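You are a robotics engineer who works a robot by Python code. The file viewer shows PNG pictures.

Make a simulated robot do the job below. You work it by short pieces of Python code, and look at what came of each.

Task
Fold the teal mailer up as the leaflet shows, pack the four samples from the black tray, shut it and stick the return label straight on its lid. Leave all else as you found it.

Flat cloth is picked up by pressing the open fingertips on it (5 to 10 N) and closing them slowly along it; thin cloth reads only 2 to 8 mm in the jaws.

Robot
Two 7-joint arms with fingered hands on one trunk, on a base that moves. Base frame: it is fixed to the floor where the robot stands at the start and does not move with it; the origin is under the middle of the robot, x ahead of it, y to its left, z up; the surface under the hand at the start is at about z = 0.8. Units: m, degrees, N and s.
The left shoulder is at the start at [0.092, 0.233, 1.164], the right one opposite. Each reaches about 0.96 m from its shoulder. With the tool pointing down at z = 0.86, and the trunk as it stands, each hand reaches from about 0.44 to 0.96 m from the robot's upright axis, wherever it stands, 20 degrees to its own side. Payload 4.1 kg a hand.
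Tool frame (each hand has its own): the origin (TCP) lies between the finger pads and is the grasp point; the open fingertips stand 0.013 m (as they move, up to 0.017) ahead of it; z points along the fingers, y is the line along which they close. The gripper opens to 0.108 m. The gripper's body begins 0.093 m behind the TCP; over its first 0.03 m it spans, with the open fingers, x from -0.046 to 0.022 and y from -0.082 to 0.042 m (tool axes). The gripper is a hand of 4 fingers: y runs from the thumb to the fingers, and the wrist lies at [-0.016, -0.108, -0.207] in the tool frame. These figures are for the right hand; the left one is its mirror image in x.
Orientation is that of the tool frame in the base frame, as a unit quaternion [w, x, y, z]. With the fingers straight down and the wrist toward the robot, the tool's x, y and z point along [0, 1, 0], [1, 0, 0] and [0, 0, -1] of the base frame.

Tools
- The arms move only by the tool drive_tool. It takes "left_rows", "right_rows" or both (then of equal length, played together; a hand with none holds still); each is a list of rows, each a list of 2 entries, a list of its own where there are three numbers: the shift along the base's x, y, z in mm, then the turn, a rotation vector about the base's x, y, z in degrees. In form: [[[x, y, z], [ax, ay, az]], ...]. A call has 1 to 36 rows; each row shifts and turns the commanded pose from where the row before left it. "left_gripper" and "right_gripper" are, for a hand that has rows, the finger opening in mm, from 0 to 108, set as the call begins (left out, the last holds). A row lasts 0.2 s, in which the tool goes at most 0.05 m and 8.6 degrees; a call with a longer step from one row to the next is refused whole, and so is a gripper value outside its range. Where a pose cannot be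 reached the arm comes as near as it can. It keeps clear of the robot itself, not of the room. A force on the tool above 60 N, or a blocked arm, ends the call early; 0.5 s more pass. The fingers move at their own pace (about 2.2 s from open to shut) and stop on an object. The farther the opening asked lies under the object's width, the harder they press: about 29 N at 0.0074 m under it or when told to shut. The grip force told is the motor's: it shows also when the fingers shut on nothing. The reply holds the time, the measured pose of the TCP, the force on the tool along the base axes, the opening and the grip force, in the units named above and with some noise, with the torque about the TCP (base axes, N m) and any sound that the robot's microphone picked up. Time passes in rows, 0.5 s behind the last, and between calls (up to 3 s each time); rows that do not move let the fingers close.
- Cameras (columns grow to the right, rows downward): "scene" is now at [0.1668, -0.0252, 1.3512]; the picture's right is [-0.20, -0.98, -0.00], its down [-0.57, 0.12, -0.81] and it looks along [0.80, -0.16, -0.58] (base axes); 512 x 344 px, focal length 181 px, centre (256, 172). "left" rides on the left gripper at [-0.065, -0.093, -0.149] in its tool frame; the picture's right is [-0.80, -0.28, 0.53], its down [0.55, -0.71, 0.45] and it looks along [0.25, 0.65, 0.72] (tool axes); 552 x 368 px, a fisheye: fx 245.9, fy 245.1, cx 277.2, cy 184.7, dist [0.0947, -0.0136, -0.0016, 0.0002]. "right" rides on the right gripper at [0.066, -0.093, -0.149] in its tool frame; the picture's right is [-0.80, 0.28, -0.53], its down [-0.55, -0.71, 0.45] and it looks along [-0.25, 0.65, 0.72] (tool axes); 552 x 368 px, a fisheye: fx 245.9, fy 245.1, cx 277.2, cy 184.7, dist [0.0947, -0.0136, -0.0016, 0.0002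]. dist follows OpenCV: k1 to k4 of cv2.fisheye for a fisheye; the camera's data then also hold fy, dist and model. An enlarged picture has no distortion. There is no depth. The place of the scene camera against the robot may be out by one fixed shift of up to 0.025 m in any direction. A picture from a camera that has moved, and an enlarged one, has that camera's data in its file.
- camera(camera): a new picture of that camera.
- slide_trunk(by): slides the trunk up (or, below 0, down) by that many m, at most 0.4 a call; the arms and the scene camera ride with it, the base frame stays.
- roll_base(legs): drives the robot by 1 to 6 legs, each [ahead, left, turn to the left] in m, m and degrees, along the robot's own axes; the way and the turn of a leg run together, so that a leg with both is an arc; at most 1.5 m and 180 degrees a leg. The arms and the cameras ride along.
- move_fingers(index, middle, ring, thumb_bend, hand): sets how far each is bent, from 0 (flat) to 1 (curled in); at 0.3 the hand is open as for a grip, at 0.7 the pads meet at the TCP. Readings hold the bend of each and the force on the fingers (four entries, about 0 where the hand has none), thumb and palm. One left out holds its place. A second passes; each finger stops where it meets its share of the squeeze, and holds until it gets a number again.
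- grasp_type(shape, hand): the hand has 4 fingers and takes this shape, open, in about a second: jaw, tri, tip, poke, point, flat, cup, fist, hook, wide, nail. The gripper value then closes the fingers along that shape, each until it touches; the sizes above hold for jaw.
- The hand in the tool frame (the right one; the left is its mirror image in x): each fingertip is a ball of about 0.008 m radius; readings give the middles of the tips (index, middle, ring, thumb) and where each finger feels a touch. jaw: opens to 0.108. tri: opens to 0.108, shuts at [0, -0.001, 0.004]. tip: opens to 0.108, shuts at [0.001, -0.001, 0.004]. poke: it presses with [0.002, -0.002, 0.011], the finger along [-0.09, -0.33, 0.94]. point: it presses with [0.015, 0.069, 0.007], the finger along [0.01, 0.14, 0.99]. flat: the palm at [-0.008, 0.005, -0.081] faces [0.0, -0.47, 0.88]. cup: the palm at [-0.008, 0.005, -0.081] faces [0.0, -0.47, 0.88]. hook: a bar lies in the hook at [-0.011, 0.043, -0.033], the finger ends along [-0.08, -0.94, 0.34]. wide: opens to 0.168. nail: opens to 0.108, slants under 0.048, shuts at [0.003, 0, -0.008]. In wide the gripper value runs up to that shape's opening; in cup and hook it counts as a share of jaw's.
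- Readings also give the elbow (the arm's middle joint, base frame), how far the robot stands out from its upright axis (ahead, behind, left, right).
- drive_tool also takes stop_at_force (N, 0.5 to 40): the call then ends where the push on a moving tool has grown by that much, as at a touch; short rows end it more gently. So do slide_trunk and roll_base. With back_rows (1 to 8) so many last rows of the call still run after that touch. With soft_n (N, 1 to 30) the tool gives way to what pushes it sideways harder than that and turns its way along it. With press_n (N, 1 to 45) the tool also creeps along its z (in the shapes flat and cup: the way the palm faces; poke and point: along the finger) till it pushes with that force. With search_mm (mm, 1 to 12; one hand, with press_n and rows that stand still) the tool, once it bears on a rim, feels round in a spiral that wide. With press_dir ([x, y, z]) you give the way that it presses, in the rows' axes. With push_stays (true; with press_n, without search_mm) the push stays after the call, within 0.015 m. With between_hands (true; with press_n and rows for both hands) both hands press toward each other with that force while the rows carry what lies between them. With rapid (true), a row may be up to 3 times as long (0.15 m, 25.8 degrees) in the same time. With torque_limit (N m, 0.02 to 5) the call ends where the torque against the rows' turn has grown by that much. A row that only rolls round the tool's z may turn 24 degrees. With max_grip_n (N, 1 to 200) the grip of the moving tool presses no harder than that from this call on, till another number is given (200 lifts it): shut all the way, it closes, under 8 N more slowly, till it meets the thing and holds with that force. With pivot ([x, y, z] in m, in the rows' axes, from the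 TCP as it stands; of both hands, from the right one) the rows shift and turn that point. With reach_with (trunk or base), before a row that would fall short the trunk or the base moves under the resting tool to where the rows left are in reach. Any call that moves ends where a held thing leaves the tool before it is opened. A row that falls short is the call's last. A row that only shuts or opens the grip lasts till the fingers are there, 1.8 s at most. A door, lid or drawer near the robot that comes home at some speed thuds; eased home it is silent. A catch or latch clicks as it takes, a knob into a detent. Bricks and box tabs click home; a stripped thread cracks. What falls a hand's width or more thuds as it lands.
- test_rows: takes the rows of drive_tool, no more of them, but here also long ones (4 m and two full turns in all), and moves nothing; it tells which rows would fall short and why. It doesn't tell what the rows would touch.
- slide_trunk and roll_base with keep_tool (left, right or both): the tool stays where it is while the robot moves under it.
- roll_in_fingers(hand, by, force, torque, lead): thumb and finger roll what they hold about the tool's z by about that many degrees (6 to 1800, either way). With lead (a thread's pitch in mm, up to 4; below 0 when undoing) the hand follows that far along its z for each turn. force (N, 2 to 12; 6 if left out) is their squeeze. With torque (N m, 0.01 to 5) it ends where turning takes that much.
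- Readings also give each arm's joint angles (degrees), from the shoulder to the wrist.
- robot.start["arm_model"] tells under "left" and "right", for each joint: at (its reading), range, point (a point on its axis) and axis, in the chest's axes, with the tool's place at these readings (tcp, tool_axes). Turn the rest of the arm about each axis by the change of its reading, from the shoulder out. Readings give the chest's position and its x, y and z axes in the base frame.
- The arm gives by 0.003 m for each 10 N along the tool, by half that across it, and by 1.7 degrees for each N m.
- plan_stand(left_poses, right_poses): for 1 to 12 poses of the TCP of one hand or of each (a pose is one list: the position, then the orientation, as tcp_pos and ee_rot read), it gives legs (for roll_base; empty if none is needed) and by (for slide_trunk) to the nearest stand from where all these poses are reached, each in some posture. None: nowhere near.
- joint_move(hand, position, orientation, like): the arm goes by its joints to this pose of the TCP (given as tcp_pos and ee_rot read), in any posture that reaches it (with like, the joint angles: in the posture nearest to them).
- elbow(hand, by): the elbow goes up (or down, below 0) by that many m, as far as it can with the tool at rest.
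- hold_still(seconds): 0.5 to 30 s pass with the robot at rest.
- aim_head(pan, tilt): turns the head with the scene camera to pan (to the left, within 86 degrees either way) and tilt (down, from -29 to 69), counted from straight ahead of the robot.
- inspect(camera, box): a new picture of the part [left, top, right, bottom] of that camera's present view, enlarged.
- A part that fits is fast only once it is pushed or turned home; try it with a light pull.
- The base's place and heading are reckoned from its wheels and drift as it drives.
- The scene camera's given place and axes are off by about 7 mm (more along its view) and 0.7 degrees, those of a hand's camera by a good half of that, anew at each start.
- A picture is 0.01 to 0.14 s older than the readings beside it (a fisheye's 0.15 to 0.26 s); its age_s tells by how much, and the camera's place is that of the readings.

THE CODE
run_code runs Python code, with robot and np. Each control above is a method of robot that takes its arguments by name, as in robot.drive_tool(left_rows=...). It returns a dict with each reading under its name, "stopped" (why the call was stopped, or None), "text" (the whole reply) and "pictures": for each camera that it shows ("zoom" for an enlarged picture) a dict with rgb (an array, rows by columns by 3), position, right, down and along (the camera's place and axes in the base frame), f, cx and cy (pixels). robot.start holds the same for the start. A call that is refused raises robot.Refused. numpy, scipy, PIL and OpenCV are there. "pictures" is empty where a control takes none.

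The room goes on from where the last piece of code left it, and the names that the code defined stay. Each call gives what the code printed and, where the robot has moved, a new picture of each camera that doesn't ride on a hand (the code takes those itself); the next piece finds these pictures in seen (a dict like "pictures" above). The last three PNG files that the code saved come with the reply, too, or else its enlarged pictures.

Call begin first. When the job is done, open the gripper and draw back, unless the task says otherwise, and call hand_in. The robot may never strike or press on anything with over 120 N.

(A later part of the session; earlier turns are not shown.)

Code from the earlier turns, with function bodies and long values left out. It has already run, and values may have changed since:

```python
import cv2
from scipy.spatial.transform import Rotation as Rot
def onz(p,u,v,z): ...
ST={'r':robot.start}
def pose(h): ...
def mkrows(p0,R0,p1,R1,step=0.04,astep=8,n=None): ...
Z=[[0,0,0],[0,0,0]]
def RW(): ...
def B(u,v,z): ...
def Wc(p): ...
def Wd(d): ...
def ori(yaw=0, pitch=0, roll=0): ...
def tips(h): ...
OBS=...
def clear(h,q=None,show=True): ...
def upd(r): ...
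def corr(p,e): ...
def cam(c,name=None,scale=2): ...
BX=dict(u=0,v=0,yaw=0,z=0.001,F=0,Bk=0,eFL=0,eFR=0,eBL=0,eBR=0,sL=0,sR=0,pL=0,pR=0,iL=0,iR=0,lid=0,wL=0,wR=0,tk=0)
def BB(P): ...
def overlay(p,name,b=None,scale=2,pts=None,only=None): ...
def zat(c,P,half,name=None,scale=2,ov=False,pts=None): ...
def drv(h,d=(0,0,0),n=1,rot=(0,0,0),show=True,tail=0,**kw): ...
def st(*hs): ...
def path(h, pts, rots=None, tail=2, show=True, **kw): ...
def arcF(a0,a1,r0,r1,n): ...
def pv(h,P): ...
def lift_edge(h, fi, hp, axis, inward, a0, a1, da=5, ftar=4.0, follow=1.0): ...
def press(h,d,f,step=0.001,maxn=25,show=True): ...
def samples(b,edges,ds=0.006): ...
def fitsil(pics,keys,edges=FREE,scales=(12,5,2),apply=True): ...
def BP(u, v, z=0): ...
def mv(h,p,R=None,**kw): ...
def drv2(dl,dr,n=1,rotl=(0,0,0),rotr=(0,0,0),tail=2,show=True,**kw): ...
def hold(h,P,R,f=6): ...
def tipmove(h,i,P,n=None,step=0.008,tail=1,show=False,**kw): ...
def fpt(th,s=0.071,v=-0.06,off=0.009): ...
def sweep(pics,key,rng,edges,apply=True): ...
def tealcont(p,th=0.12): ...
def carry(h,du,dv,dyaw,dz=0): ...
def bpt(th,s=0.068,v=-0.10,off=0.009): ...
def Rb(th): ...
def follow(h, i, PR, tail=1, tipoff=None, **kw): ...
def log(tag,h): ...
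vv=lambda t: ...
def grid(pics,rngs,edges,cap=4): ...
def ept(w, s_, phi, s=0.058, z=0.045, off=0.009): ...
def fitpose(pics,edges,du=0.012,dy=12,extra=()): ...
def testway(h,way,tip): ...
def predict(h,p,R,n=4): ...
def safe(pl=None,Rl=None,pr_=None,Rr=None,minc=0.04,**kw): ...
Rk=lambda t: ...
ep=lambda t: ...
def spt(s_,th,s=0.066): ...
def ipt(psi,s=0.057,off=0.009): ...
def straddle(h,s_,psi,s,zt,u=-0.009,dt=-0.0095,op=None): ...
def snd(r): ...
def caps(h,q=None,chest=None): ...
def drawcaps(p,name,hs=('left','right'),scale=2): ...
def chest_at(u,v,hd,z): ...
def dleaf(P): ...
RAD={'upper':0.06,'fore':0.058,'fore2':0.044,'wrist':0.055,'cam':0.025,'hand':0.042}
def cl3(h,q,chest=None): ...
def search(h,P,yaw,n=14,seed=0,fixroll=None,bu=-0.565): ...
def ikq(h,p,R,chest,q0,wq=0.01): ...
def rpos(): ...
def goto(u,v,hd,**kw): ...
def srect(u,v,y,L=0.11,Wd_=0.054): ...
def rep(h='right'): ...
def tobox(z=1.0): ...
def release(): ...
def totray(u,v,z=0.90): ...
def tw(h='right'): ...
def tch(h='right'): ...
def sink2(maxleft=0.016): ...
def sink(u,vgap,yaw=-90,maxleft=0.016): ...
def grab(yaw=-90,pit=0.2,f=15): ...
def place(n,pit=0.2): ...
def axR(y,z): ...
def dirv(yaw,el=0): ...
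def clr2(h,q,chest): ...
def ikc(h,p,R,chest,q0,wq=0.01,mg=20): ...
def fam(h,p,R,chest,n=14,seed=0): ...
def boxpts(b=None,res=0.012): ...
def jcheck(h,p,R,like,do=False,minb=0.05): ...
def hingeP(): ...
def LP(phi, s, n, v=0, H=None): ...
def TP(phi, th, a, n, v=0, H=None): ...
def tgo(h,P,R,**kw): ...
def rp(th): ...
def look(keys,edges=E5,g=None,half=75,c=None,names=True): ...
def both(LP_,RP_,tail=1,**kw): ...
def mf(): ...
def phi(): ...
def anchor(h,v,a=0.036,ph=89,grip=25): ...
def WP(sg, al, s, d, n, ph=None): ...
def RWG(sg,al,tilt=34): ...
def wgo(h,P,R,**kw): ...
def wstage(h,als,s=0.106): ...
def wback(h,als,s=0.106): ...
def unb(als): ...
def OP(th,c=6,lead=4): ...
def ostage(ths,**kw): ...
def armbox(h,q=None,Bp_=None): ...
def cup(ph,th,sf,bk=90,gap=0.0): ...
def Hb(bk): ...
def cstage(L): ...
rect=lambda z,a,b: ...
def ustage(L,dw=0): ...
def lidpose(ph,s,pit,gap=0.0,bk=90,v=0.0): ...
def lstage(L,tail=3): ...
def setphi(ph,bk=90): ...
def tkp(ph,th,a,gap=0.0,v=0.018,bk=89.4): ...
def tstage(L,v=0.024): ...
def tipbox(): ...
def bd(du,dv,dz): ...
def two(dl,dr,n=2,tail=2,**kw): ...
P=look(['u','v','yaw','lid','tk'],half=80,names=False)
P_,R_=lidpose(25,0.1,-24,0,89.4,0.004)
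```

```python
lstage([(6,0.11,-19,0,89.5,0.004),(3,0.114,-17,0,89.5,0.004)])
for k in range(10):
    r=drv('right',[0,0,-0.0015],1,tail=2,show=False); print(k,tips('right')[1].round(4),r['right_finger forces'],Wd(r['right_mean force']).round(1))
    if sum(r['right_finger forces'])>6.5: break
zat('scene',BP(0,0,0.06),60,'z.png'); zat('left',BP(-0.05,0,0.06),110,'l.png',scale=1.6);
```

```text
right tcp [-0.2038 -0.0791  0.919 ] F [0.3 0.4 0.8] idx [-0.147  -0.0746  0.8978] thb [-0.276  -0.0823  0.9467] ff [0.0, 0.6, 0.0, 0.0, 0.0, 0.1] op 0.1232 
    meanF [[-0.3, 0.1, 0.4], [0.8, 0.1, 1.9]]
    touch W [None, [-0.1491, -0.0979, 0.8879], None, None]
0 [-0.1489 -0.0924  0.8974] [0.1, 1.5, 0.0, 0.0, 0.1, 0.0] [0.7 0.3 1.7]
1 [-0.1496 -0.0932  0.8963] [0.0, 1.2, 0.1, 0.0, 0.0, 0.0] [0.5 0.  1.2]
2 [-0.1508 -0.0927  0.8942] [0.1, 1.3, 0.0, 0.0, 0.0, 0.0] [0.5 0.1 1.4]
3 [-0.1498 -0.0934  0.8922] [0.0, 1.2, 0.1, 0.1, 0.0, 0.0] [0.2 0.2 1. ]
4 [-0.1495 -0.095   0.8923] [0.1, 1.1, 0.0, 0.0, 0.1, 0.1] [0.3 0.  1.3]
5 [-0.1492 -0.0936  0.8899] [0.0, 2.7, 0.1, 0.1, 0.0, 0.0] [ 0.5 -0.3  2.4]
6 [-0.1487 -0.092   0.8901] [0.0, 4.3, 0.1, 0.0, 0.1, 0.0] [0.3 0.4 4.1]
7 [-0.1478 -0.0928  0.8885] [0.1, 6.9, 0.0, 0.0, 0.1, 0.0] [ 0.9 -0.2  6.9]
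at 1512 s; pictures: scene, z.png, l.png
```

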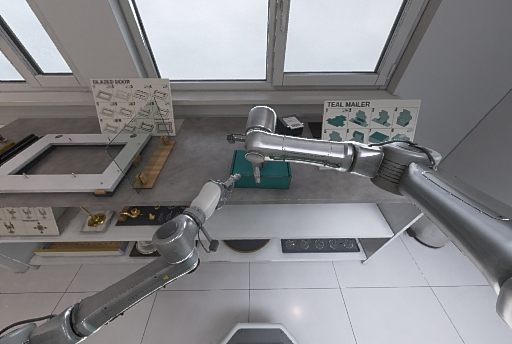

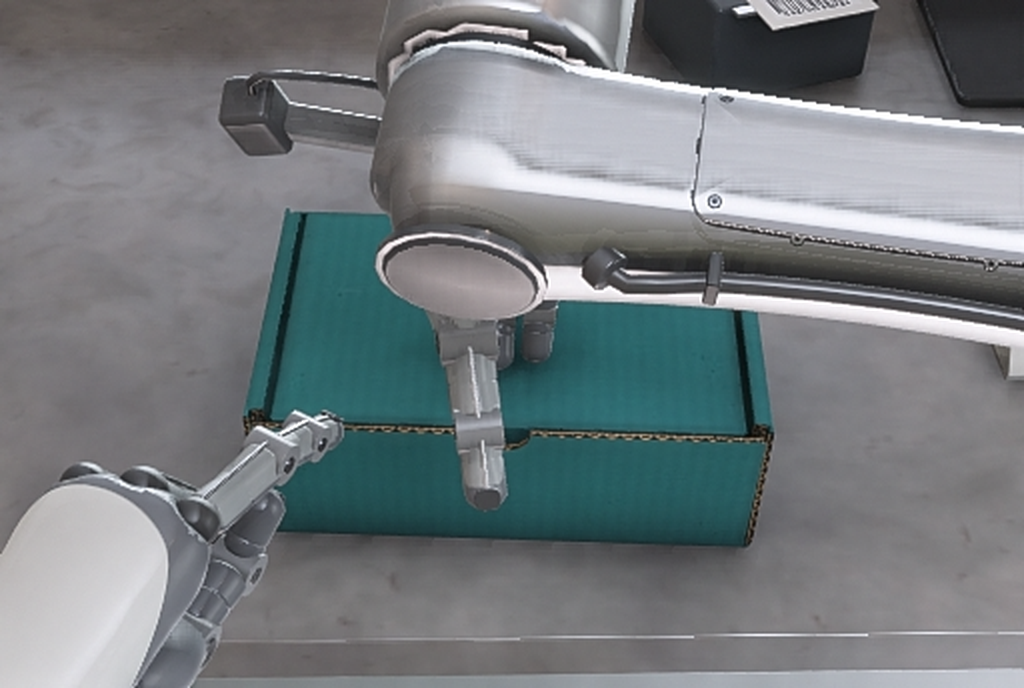

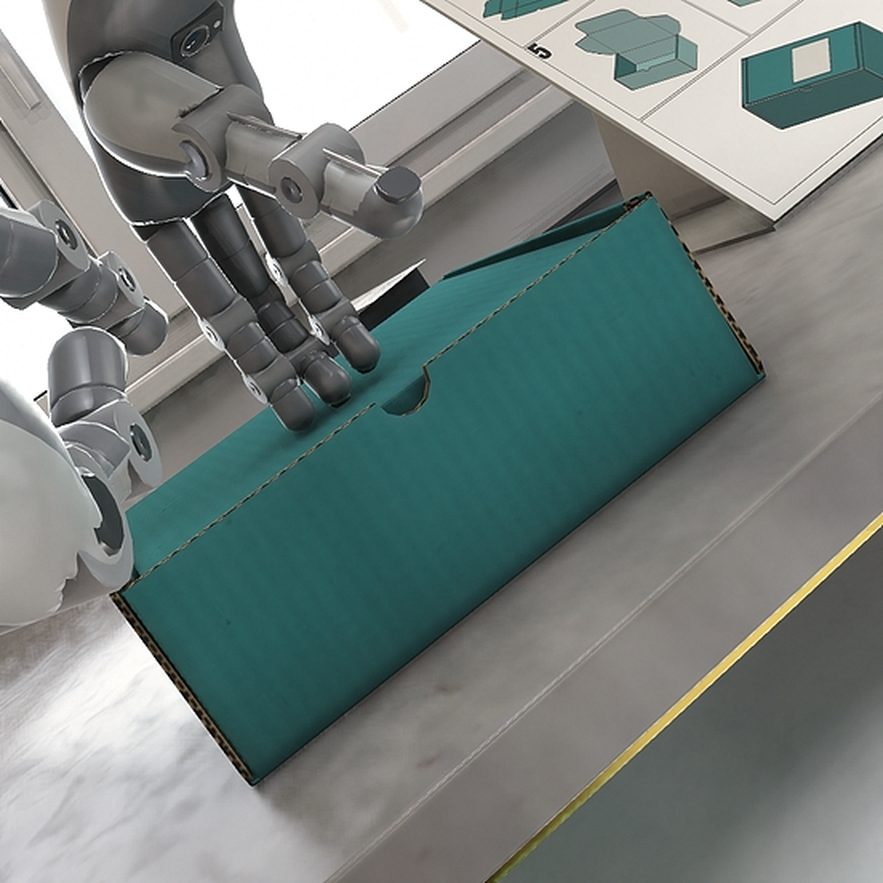

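```python
r=upd(robot.hold_still(seconds=30)); st('right'); mf()
for k in range(8):
    r=drv('right',[0,0,0.002],1,tail=2,show=False); print(k,tips('right')[1].round(4),r['right_finger forces'],Wd(r['right_mean force']).round(1))
    if sum(r['right_finger forces'])<0.35 and k>3: break
zat('scene',BP(0,0,0.06),60,'z.png'); zat('left',BP(-0.05,0,0.06),110,'l.png',scale=1.6);
```

```text
right tcp [-0.2022 -0.0786  0.9087] F [1.4 0.6 6.1] idx [-0.1452 -0.0739  0.8884] thb [-0.2748 -0.0821  0.9354] ff [0.0, 6.6, 0.0, 0.0, 0.0, 0.0] op 0.1232 
    meanF [[0.0, -0.0, 0.1], [0.6, -0.0, 6.6]]
0 [-0.1504 -0.0921  0.89  ] [0.0, 4.0, 0.0, 0.0, 0.0, 0.0] [0.5 0.1 4. ]
1 [-0.1494 -0.0942  0.8897] [0.1, 1.3, 0.0, 0.0, 0.1, 0.0] [0.1 0.  1.7]
2 [-0.1498 -0.093   0.8921] [0.1, 0.0, 0.0, 0.0, 0.0, 0.1] [0.1 0.3 0.2]
3 [-0.1491 -0.0931  0.8934] [0.1, 0.0, 0.1, 0.0, 0.1, 0.0] [-0.1 -0.1  0.1]
4 [-0.1483 -0.0933  0.895 ] [0.0, 0.1, 0.1, 0.0, 0.1, 0.0] [ 0.3 -0.1 -0.4]
at 1545 s; pictures: scene, z.png, l.png
```

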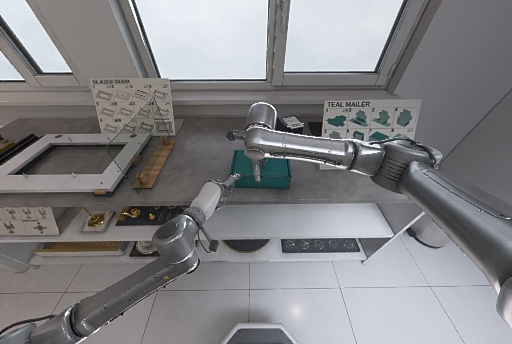

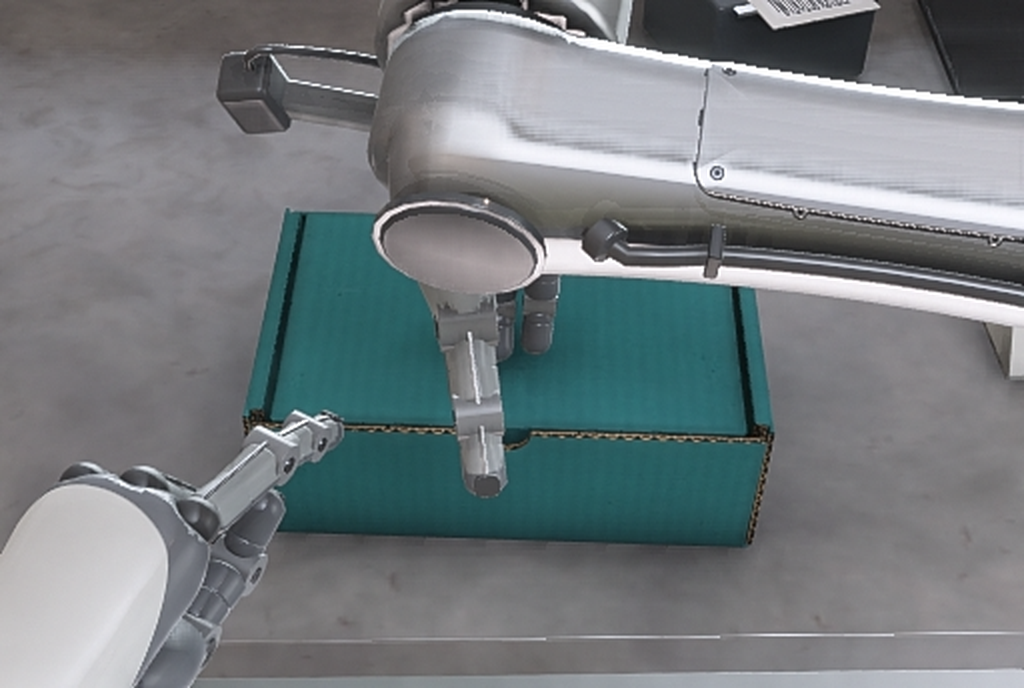

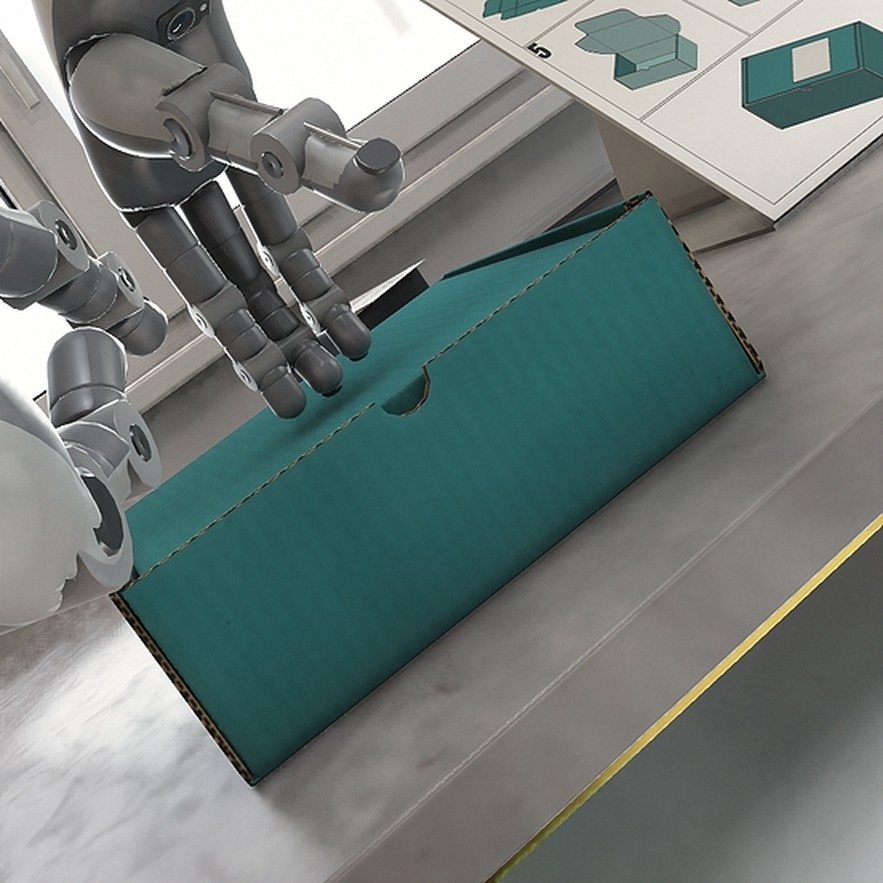

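```python
setphi(-1,89.4); BX['tk']=88
drv('right',[0,0,0.08],4,tail=0)
mv('left',B(-0.33,0.12,1.0),ori(-35,35))
mv('right',B(-0.30,-0.30,1.12),ori(0,20)); rep('right'); rep('left')
ps=cam('scene','s.png')
zat('scene',np.array([0.0,-0.57,0.93]),75,'z.png')
zat('scene',np.array([0.23,-0.28,0.876]),20,'a.png');
```

```text
right tcp [-0.2057 -0.0795  0.9975] F [-0.1 -0.3 -0.4] idx [-0.1489 -0.075   0.9763] thb [-0.2778 -0.0828  1.0252] ff [0.0, 0.1, 0.0, 0.0, 0.0, 0.0] op 0.1232 
left tcp [-0.3322  0.1197  1.0008] F [ 0.2 -1.  -1.1] idx [-0.2948  0.0752  1.0402] thb [-0.3291  0.1037  1.0446] ff [0.0, 0.0, 0.0, 0.1, 0.1, 0.0] op 0.1036 
   min clearance 0.238
  !! right hand out of reach, approached as far as the arm can: row 1 (row 1: joint 4, 6 at its end (1 is at the shoulder); short by 0.026 m and 3.0 degrees)
SAFE ABORT None 0.3377803292797611
   clear left {}
   clear right {}
left tcp [-0.3325  0.1195  0.9994] F [ 0.1  0.4 -0.7] idx [-0.2952  0.0751  1.0388] thb [-0.3295  0.1036  1.0432] ff [0.1, 0.0, 0.1, 0.0, 0.0, 0.0] op 0.1036 
right tcp [-0.2891 -0.2798  1.1081] F [-0.1  0.1  0.1] idx [-0.2306 -0.2707  1.1217] thb [-0.3641 -0.2889  1.0913] ff [0.1, 0.0, 0.0, 0.1, 0.0, 0.1] op 0.1232 
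Traceback (most recent call last):
  File "code216", line 4, in <module>
    mv('right',B(-0.30,-0.30,1.12),ori(0,20)); rep('right'); rep('left')
    ~~^^^^^^^^^^^^^^^^^^^^^^^^^^^^^^^^^^^^^^^
  File "code40", line 20, in mv
    return safe(p,R,**kw) if h=='left' else safe(None,None,p,R,**kw)
                                            ~~~~^^^^^^^^^^^^^^^^^^^^
  File "code72", line 13, in safe
    return _safe(pl,Rl,pr_,Rr,minc=minc-0.01,**kw)
  File "code40", line 15, in safe
    if r['stopped'] or 'out of reach' in r['text'] or (c<minc and c<c0-0.002): print('SAFE ABORT',r['stopped'],c); clear('left'); clear('right'); st(); raise RuntimeError('abort')
                                                                                                                                                        ^^^^^^^^^^^^^^^^^^^^^^^^^^^
RuntimeError: abort
at 1551 s; pictures: scene
```

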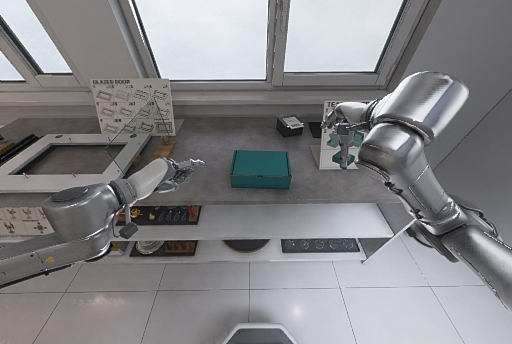

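```python
rep('right')
zat('right',np.array([-0.05,-0.62,0.85]),90,'r.png',scale=2)
zat('scene',np.array([0.23,-0.28,0.876]),20,'a.png')
zat('scene',BP(0,0,0.06),45,'z.png');
```

```text
q [40.8, 36.0, -27.0, 144.3, 21.1, -115.3, 55.5] elbow [-0.507 -0.508  1.016] chest z 1.2263 {'upper': 0.42, 'fore': 0.422, 'fore2': 0.445, 'wrist': 0.454, 'cam': 0.508, 'hand': 0.341}
   clear right {}
at 1551 s; pictures: r.png, a.png, z.png
```

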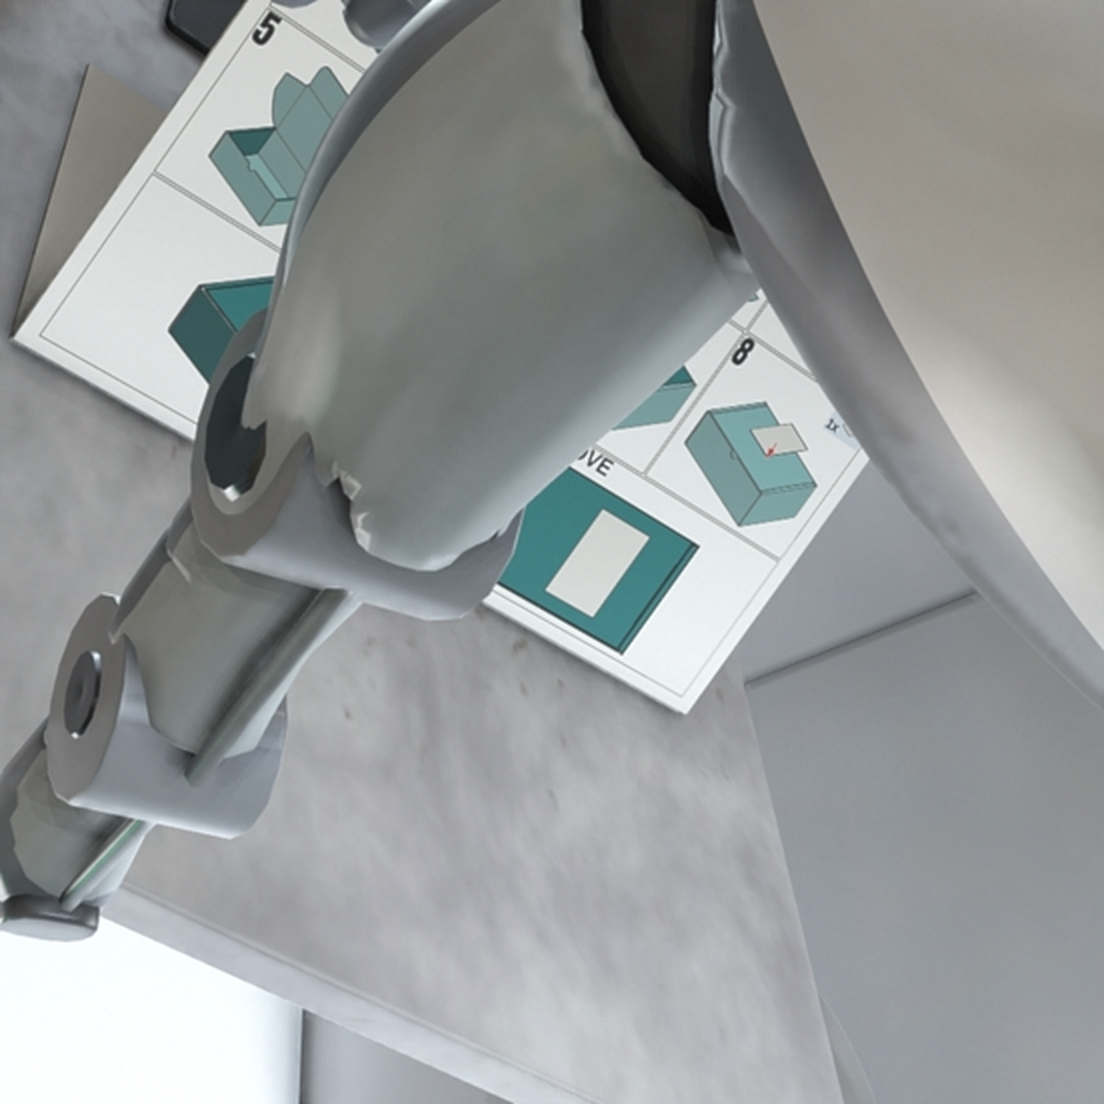

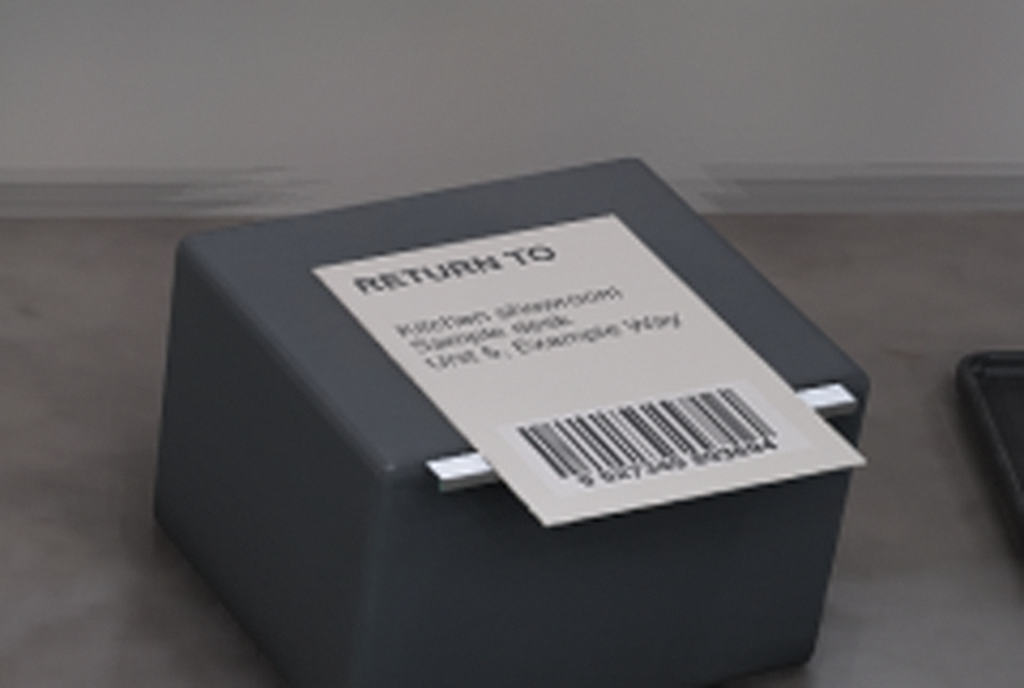

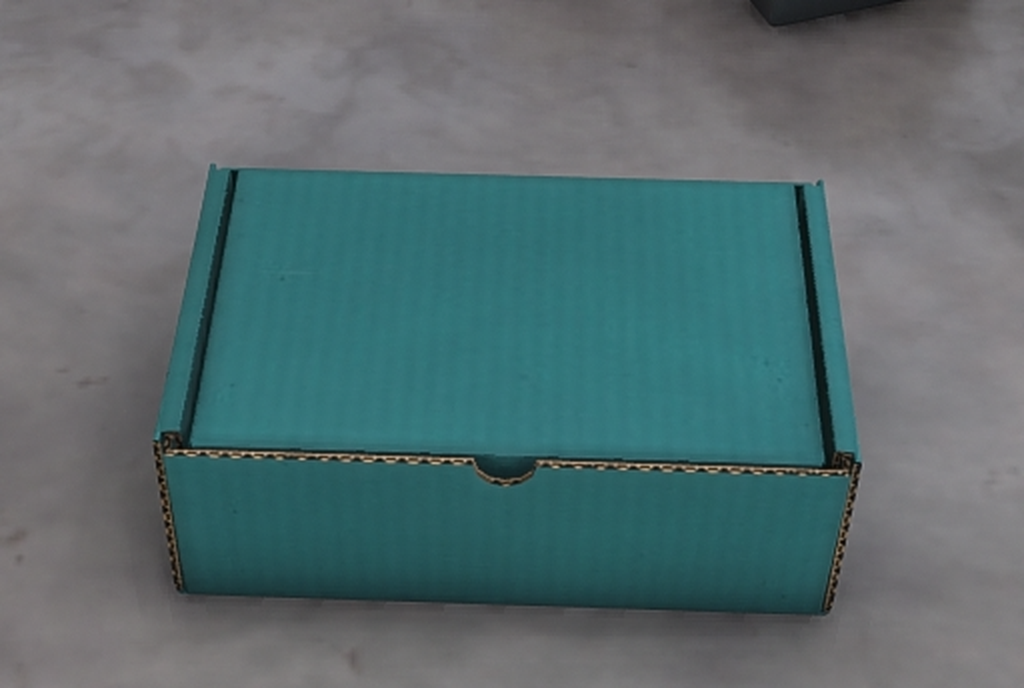

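```python
print(RAD, {k:v.shape for k,v in OBS.items()})
PG=np.array([0.173,-0.298,0.876])
def Rflip(yaw,tilt=0): return axR([0,0,-1],dirv(yaw,-tilt))
for h,bv in (('left',-0.3),('left',-0.45),('right',-0.1),('right',0.05)):
    for yw in (-12,10):
        print(h,bv,yw); fam(h,BB(PG),Rflip(yw,3),chest_at(-0.62,bv,0,1.22),n=16)
```

```text
{'upper': 0.06, 'fore': 0.058, 'fore2': 0.044, 'wrist': 0.055, 'cam': 0.025, 'hand': 0.042} {'glass': (625, 3), 'leaflet': (625, 3), 'leaflet2': (625, 3), 'sill': (625, 3)}
left -0.3 -12
   left [  86.   23. -105.   72. -144.   42.   94.] marg 20.0 elbow [-0.15 -0.05  1.21] wr [-0.03 -0.27  0.99] clr 0.017
   left [  34.   -3.  -29.   76.   -9.  -60. -149.] marg 20.0 elbow [-0.32 -0.12  0.92] wr [-0.03 -0.27  0.99] clr 0.017
   left [ 64.  26. -89.  82.  14. -54. -89.] marg 49.0 elbow [-0.18  0.02  1.08] wr [-0.03 -0.27  0.99] clr 0.017
left -0.3 10
   left [  92.   10. -115.   58. -128.   53.  107.] marg 32.0 elbow [-0.15 -0.14  1.22] wr [-0.02 -0.35  0.99] clr -0.044
   left [  43.   -3.  -42.   64.  -17.  -71. -114.] marg 20.0 elbow [-0.28 -0.13  0.95] wr [-0.02 -0.35  0.99] clr -0.044
   left [ 54.  10. -68.  69.   4. -74. -93.] marg 33.0 elbow [-0.22 -0.07  1.01] wr [-0.02 -0.35  0.99] clr -0.044
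   left [ 38. -11.  -8.  73. 152.  68.  33.] marg 12.0 elbow [-0.3  -0.17  0.94] wr [-0.02 -0.35  0.99] clr -0.044
   left [  87.   14. -120.   76.   37.  -60.  -53.] marg 27.0 elbow [-0.15 -0.1   1.19] wr [-0.02 -0.35  0.99] clr -0.044
left -0.45 -12
   left [  65.   45.  -78.   82. -148.   41.   67.] marg 16.0 elbow [-0.21 -0.03  1.14] wr [-0.03 -0.27  0.99] clr 0.017
   left [  36.   29.  -27.   83. -156.   55.   23.] marg 8.0 elbow [-0.29 -0.07  0.97] wr [-0.03 -0.27  0.99] clr 0.017
   left [  29.   16.  -28.   89.    7.  -60. -152.] marg 20.0 elbow [-0.33 -0.14  0.91] wr [-0.03 -0.27  0.99] clr 0.017
   left [ 63.  45. -94.  91.  10. -43. -85.] marg 53.0 elbow [-0.22 -0.02  1.12] wr [-0.03 -0.27  0.99] clr 0.017
left -0.45 10
   left [  84.   32. -106.   76. -143.   54.  105.] marg 21.0 elbow [-0.15 -0.14  1.22] wr [-0.02 -0.35  0.99] clr -0.044
   left [  30.   -3.  -17.   78.  -23.  -66. -141.] marg 20.0 elbow [-0.33 -0.26  0.9 ] wr [-0.02 -0.35  0.99] clr -0.044
   left [  43.   24.  -56.   84.    1.  -71. -104.] marg 44.0 elbow [-0.26 -0.11  0.98] wr [-0.02 -0.35  0.99] clr -0.044
   left [ 59.  35. -84.  87.  13. -67. -81.] marg 48.0 elbow [-0.21 -0.08  1.08] wr [-0.02 -0.35  0.99] clr -0.044
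   left [ 29. -11.  12.  87. 160.  63.   7.] marg 4.0 elbow [-0.34 -0.29  0.9 ] wr [-0.02 -0.35  0.99] clr -0.044
right -0.1 -12
   right [  84.   37. -107.   78. -144.   53.  106.] marg 20.0 elbow [-0.16 -0.44  1.22] wr [-0.02 -0.24  0.99] clr 0.001
   right [  29.   -3.  -11.   80.  -22.  -65. -146.] marg 20.0 elbow [-0.34 -0.29  0.9 ] wr [-0.02 -0.24  0.99] clr 0.001
   right [ 57.  39. -82.  88.  13. -66. -82.] marg 49.0 elbow [-0.22 -0.5   1.08] wr [-0.02 -0.24  0.99] clr 0.001
   right [ 29. -11.  18.  88. 161.  62.   2.] marg 3.0 elbow [-0.35 -0.26  0.9 ] wr [-0.02 -0.24  0.99] clr 0.001
right -0.1 10
   right [  58.   48.  -69.   83. -147.   41.   59.] marg 17.0 elbow [-0.23 -0.55  1.12] wr [-0.03 -0.32  0.99] clr -0.019
   right [  33.   30.  -22.   83. -154.   55.   19.] marg 10.0 elbow [-0.31 -0.5   0.96] wr [-0.03 -0.32  0.99] clr -0.019
   right [  28.   20.  -27.   90.    9.  -59. -152.] marg 20.0 elbow [-0.33 -0.44  0.91] wr [-0.03 -0.32  0.99] clr -0.019
   right [ 61.  49. -93.  91.   9. -41. -85.] marg 53.0 elbow [-0.23 -0.55  1.13] wr [-0.03 -0.32  0.99] clr -0.019
   right [ 97. -20. 136.  83. -29. -48.  86.] marg 3.0 elbow [-0.21 -0.12  1.2 ] wr [-0.03 -0.32  0.99] clr -0.019
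right 0.05 -12
   right [  81.   52. -110.   80. -148.   40.  103.] marg 16.0 elbow [-0.2  -0.38  1.24] wr [-0.02 -0.24  0.99] clr 0.001
   right [  26.   12.   -7.   85.   -6.  -63. -152.] marg 20.0 elbow [-0.34 -0.25  0.9 ] wr [-0.02 -0.24  0.99] clr 0.001
   right [  54.   54.  -64.   81. -152.   51.   71.] marg 12.0 elbow [-0.26 -0.44  1.12] wr [-0.02 -0.24  0.99] clr 0.001
   right [  67.   56. -104.   90.   12.  -47.  -67.] marg 43.0 elbow [-0.24 -0.43  1.17] wr [-0.02 -0.24  0.99] clr 0.001
   right [ 46.  52. -70.  89.  12. -54. -92.] marg 55.0 elbow [-0.29 -0.44  1.07] wr [-0.02 -0.24  0.99] clr 0.001
right 0.05 10
   right [  76.   60. -123.   80.  -26.  -17.  -35.] marg 24.0 elbow [-0.24 -0.44  1.22] wr [-0.03 -0.32  0.99] clr -0.019
   right [  25.   26.    7.   77. -144.   56.  -17.] marg 20.0 elbow [-0.35 -0.34  0.93] wr [-0.03 -0.32  0.99] clr -0.019
   right [  27.   41.  -30.   90.   27.  -47. -152.] marg 20.0 elbow [-0.35 -0.41  0.97] wr [-0.03 -0.32  0.99] clr -0.019
   right [  32.   48.  -27.   75. -131.   40.    8.] marg 33.0 elbow [-0.34 -0.44  1.02] wr [-0.03 -0.32  0.99] clr -0.019
   right [ 56.  62. -91.  87.   7. -23. -88.] marg 56.0 elbow [-0.29 -0.47  1.15] wr [-0.03 -0.32  0.99] clr -0.019
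   right [  83.  -11.  135.   89.  163.   64. -111.] marg 1.0 elbow [-0.18 -0.05  1.13] wr [-0.03 -0.32  0.99] clr -0.019
   right [  49.   60.  -62.   75. -127.   26.   32.] marg 37.0 elbow [-0.3  -0.47  1.12] wr [-0.03 -0.32  0.99] clr -0.019
at 1551 s; pictures: none, as the robot has not moved
```

```python
q=np.array(ST['r']['right_joint angles'])
for P_,R_ in [(B(-0.36,-0.62,1.15),ori(-15,55)),(B(-0.40,-0.70,1.15),ori(-30,55))]:
    q1,e=ikc('right',P_,R_,None,q); print(q1.round(0),round(e,1),round(clear('right',q1),3)); print(robot.test_rows(right_rows=mkrows(*pose('right'),P_,R_,0.1,20))['text'][:200])
```

```text
clear right {}
[-33.  66.  21. 133. -21. -36.  88.] 0.0 0.425
right hand would fall short: row 1, 2, 3, 4 (row 1: joint 4, 6 at its end (1 is at the shoulder); short by 0.084 m and 10.0 degrees; another posture of the arm reaches the last pose; with reach_with t
   clear right {}
[-30.  55.  26. 133. -13. -45.  72.] 0.1 0.458
right hand would fall short: row 1, 2, 3, 4, 5 (row 1: joint 4, 6 at its end (1 is at the shoulder); short by 0.084 m and 9.0 degrees; another posture of the arm reaches the last pose; with reach_with
at 1551 s; pictures: scene
```

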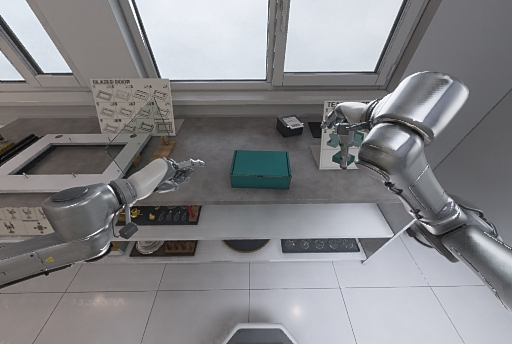

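```python
ps=cam('scene')
print('wall foot',Wc(onz(ps,470,262,0)).round(2),Wc(onz(ps,505,292,0)).round(2),'table corner',Wc(onz(ps,446,201,0.8)).round(2))
for P_,R_ in [(B(-0.33,-0.70,1.16),ori(-25,50))]:
    fam('right',P_,R_,None,n=12)
```

```text
wall foot [-0.25 -1.63  0.  ] [-0.43 -1.7   0.  ] table corner [-0.27 -0.83  0.8 ]
   right [  24.   20.   67.  122. -144.   76.  152.] marg 20.0 elbow [-0.61 -0.47  0.92] wr [-0.54 -0.62  1.21] clr 0.403
   right [ -13.   57.   45.  120. -145.   49. -152.] marg 19.0 elbow [-0.83 -0.65  1.04] wr [-0.54 -0.62  1.21] clr 0.403
   right [ 66.   7.  81. 131.   8. -97. -57.] marg 13.0 elbow [-0.41 -0.33  1.09] wr [-0.54 -0.62  1.21] clr 0.357
   right [-14.  56.  23. 128.   6. -50.  53.] marg 16.0 elbow [-0.83 -0.65  1.03] wr [-0.54 -0.62  1.21] clr 0.403
   right [ 143.  142. -135.  123. -162.   38. -117.] marg 2.0 elbow [-0.88 -0.67  1.19] wr [-0.54 -0.62  1.21] clr 0.403
   right [ -24.  147.  -42.  119.  -37.  -65. -171.] marg 0.0 elbow [-0.68 -0.56  1.51] wr [-0.54 -0.62  1.21] clr 0.403
   right [  1.  40.  31. 131.  15. -60.  25.] marg 13.0 elbow [-0.75 -0.58  0.94] wr [-0.54 -0.62  1.21] clr 0.403
   right [ 48. 123. -87. 122. -37. -48. 149.] marg 22.0 elbow [-0.82 -0.66  1.39] wr [-0.54 -0.62  1.21] clr 0.403
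at 1551 s; pictures: none, as the robot has not moved
```

```python
upd(robot.drive_tool(right_rows=[Z]*2,right_gripper=60))
jcheck('right',B(-0.33,-0.70,1.16),ori(-25,50),[1,45,25,130,12,-58,35],do=True)
zl=zat('scene',np.array([-0.05,-0.68,0.85]),30,'a.png')
P=look(['u','v','yaw','F'],half=55,c=BP(0,0,0.05),names=False); overlay(P[0],'z.png',only=['base','F','lid','sL','sR']); print(BX)
```

```text
right [ -4.  45.  28. 130.  13. -57.  34.] 0.0 box 0.172 obs 0.303 zmin 1.11
t 1557.2 stopped: None
  right pos [0.2068, -0.8656, 1.1602] q [0.37, 0.795, 0.437, 0.203] F [-0.4, -0.4, -0.4] open 0.0595 grip 0.1
  joints [-40.3, 82.8, 24.2, 123.3, -16.5, -43.5, 102.5] elbow W [-0.87  -0.699  1.213]
{'u': -0.1145, 'v': -0.0998, 'yaw': -4.0257, 'F': 88.4013} inliers 0.41
{'u': np.float64(-0.1145), 'v': np.float64(-0.0998), 'yaw': np.float64(-4.0257), 'z': 0.001, 'F': np.float64(88.4013), 'Bk': 89.4, 'eFL': 86, 'eFR': 84.0, 'eBL': 90, 'eBR': 88.0, 'sL': 90, 'sR': 90, 'pL': 90, 'pR': 90, 'iL': 90, 'iR': 90, 'lid': 91.6, 'wL': np.float64(98.2406), 'wR': np.float64(95.4687), 'tk': 88}
at 1557 s; pictures: scene, a.png, z.png
```

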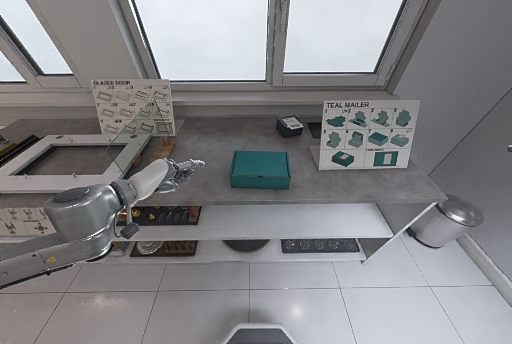

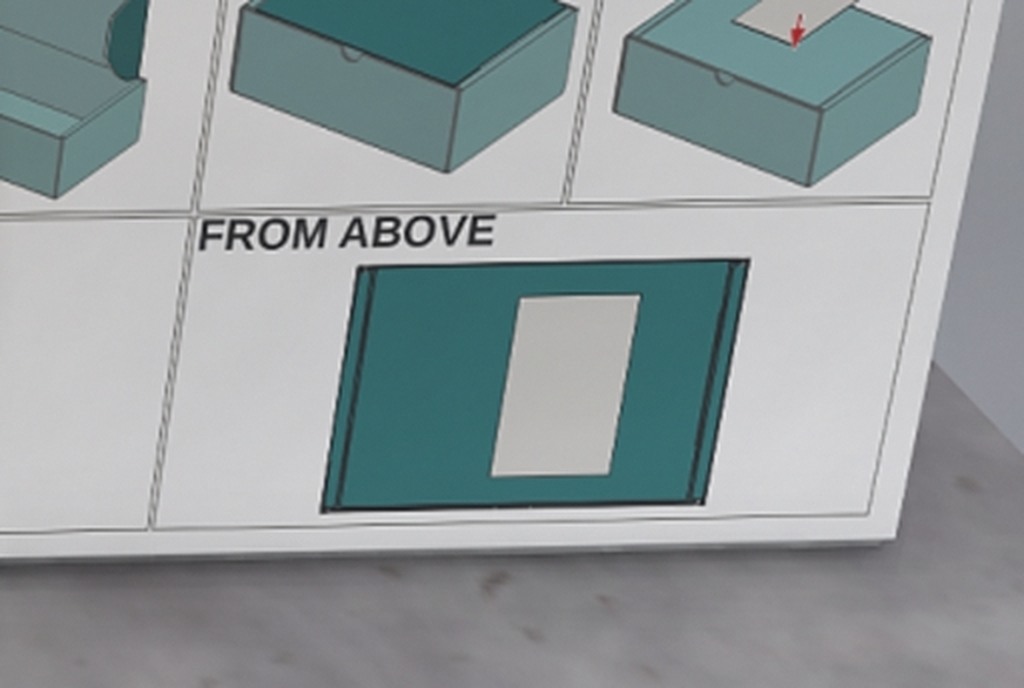

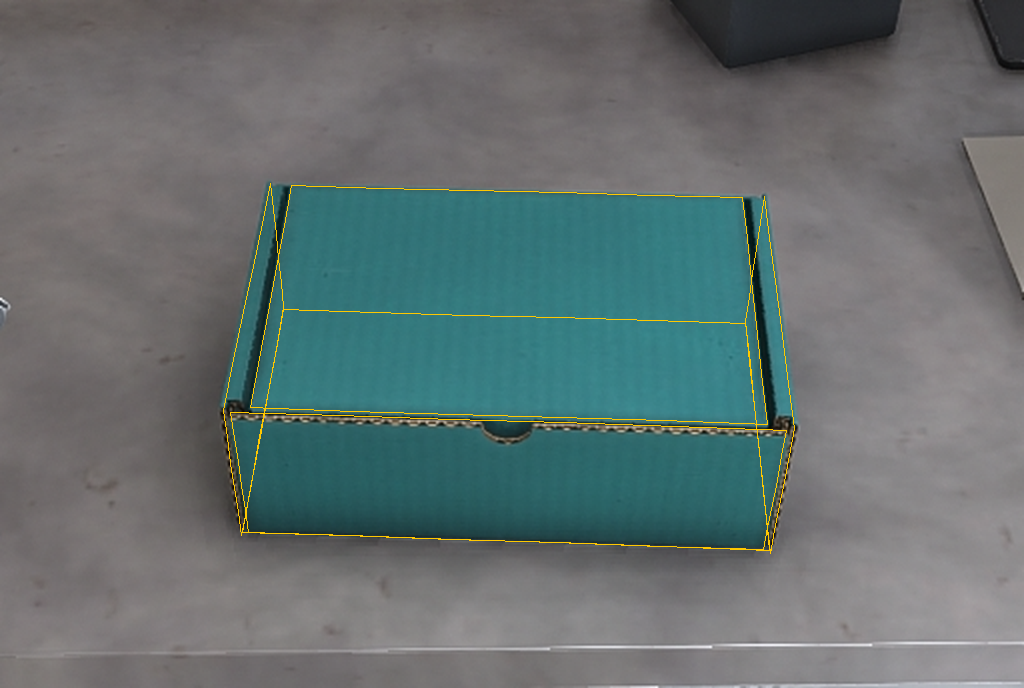

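```python
Hm=cv2.getPerspectiveTransform(np.float32([(358,266),(749,259),(705,504),(322,513)]),np.float32([(0.078,0.1215),(0.078,-0.1215),(-0.078,-0.1215),(-0.078,0.1215)]))
LT=cv2.perspectiveTransform(np.float32([[(520,297),(641,295),(610,474),(491,476)]]),Hm)[0]; print(LT.round(4),LT.mean(0))
BX['F']=87
r=upd(robot.grasp_type(shape='tip',hand='left')); print(r['left_fingertips'])
r=upd(robot.drive_tool(left_rows=[Z]*6,left_gripper=24)); print(r['left_fingertips'],r['left_bend'])
fam('left',B(-0.14,0.02,1.06),Rflip(-20,3),None,n=14);
```

```text
[[ 0.0569  0.018 ]
 [ 0.0567 -0.0576]
 [-0.0571 -0.0573]
 [-0.0566  0.0182]] [-2.5937334e-05 -1.9691369e-02]
[[-0.0005, 0.0602, 0.0037], [0.009, -0.0053, -0.0516], [0.0266, -0.0088, -0.061], [0.007, -0.057, 0.0034]]
[[0.0, 0.0183, 0.0036], [0.0095, -0.004, -0.0507], [0.0267, -0.0068, -0.0598], [0.001, -0.0213, 0.0028]] [0.61, 0.93, 0.95, 0.62]
   left [  73.   57.  -68.  110. -134.   58.   61.] marg 30.0 elbow [-0.44  0.38  1.23] wr [-0.33  0.07  1.18] clr 0.186
   left [  41.   34.  -21.  110. -146.   82.   26.] marg 18.0 elbow [-0.49  0.32  1.02] wr [-0.33  0.07  1.18] clr 0.173
   left [  34.   19.  -26.  120.   16.  -91. -152.] marg 20.0 elbow [-0.52  0.24  0.94] wr [-0.33  0.07  1.18] clr 0.267
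   left [  94.   58. -113.  122.   19.  -47.  -74.] marg 22.0 elbow [-0.44  0.36  1.33] wr [-0.33  0.07  1.18] clr 0.228
   left [  64.   56.  -74.  123.   27.  -64. -104.] marg 21.0 elbow [-0.46  0.39  1.18] wr [-0.33  0.07  1.18] clr 0.178
at 1562 s; pictures: scene
```

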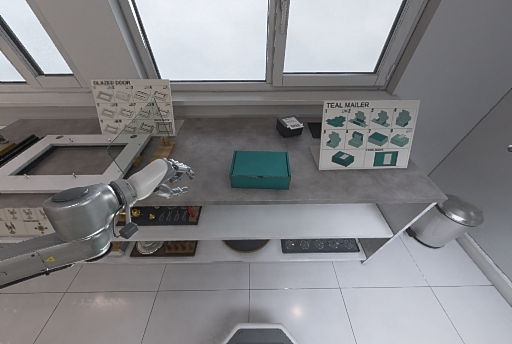

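```python
mv('left',B(-0.30,0.05,1.10),ori(-35,40)); rep('left')
jcheck('left',B(-0.17,-0.06,1.07),Rflip(-22,3),[60,50,-75,122,22,-60,-100],do=True); rep('left'); print(armbox('left'))
```

```text
left tcp [-0.3011  0.0475  1.1009] F [ 0.2 -0.4  1.1] idx [-0.2877  0.0381  1.1098] thb [-0.3109  0.0567  1.0861] ff [0.0, 0.0, 0.0, 0.1, 0.0, 0.0] op 0.0236 
   min clearance 0.238
  q [33.5, 72.4, -50.1, 143.9, -1.4, -42.4, 75.1] elbow [-0.602  0.492  1.144] chest z 1.2285 {'upper': 0.893, 'fore': 0.891, 'fore2': 0.705, 'wrist': 0.651, 'cam': 0.666, 'hand': 0.537}
   clear left {}
left [  68.   47.  -76.  125.   26.  -73. -100.] 0.0 box 0.104 obs 0.17 zmin 1.066
t 1566.7 stopped: None
  left pos [0.4452, -0.251, 1.0698] q [0.349, -0.365, 0.626, -0.594] F [0.0, -0.9, 0.8] open 0.0236 grip 0.0
  joints [68.5, 47.3, -76.4, 126.2, 25.8, -73.0, -98.8] elbow W [-0.422  0.336  1.173]
  q [68.5, 47.3, -76.4, 126.2, 25.8, -73.0, -98.8] elbow [-0.422  0.336  1.173] chest z 1.2251 {'upper': 0.785, 'fore': 0.684, 'fore2': 0.542, 'wrist': 0.461, 'cam': 0.524, 'hand': 0.361}
   clear left {'glass': (0.17, 'upper')}
({'fore': 0.337, 'fore2': 0.286, 'wrist': 0.241, 'cam': 0.28}, np.float64(1.028))
at 1567 s; pictures: scene
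```

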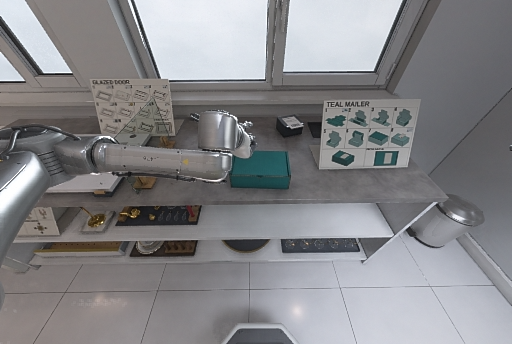

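```python
print(rpos())
goto(-0.845,-0.21,-1); goto(-0.625,-0.21,-1)
st(); rep('left'); rep('right')
LC=np.array([0.227,-0.28,0.876])
zs=zat('scene',LC,25,'a.png'); zl=zat('left',LC,60,'b.png'); cam('left','l.png');
```

```text
[-0.84526179 -0.08606866 -1.13645174]
robot at [-0.841 -0.205 -1.336] None
robot at [-0.63  -0.209 -1.336] None
left tcp [ 0.0474 -0.1872  1.0677] F [-0.3  0.1 -0.3] idx [ 0.0498 -0.1882  1.0492] thb [ 0.0503 -0.1905  1.0872] ff [0.0, 0.1, 0.0, 0.0, 0.1, 0.0] op 0.0236 
right tcp [-0.1146 -0.8278  1.1582] F [-0.3 -0.1 -1.3] idx [-0.0858 -0.8329  1.183 ] thb [-0.1364 -0.8223  1.127 ] ff [0.0, 0.1, 0.1, 0.0, 0.0, 0.1] op 0.0595 
  q [68.5, 47.4, -76.3, 126.6, 25.8, -73.3, -98.5] elbow [-0.205  0.207  1.173] chest z 1.2257 {'upper': 0.579, 'fore': 0.474, 'fore2': 0.317, 'wrist': 0.239, 'cam': 0.309, 'hand': 0.153}
   clear left {'glass': (0.151, 'upper'), 'leaflet': (0.15, 'hand')}
  q [-41.4, 82.4, 25.7, 124.1, -15.9, -43.5, 101.7] elbow [-0.664 -0.822  1.211] chest z 1.2257 {'upper': 0.584, 'fore': 0.546, 'fore2': 0.351, 'wrist': 0.32, 'cam': 0.313, 'hand': 0.226}
   clear right {}
at 1570 s; pictures: scene, a.png, b.png, l.png
```

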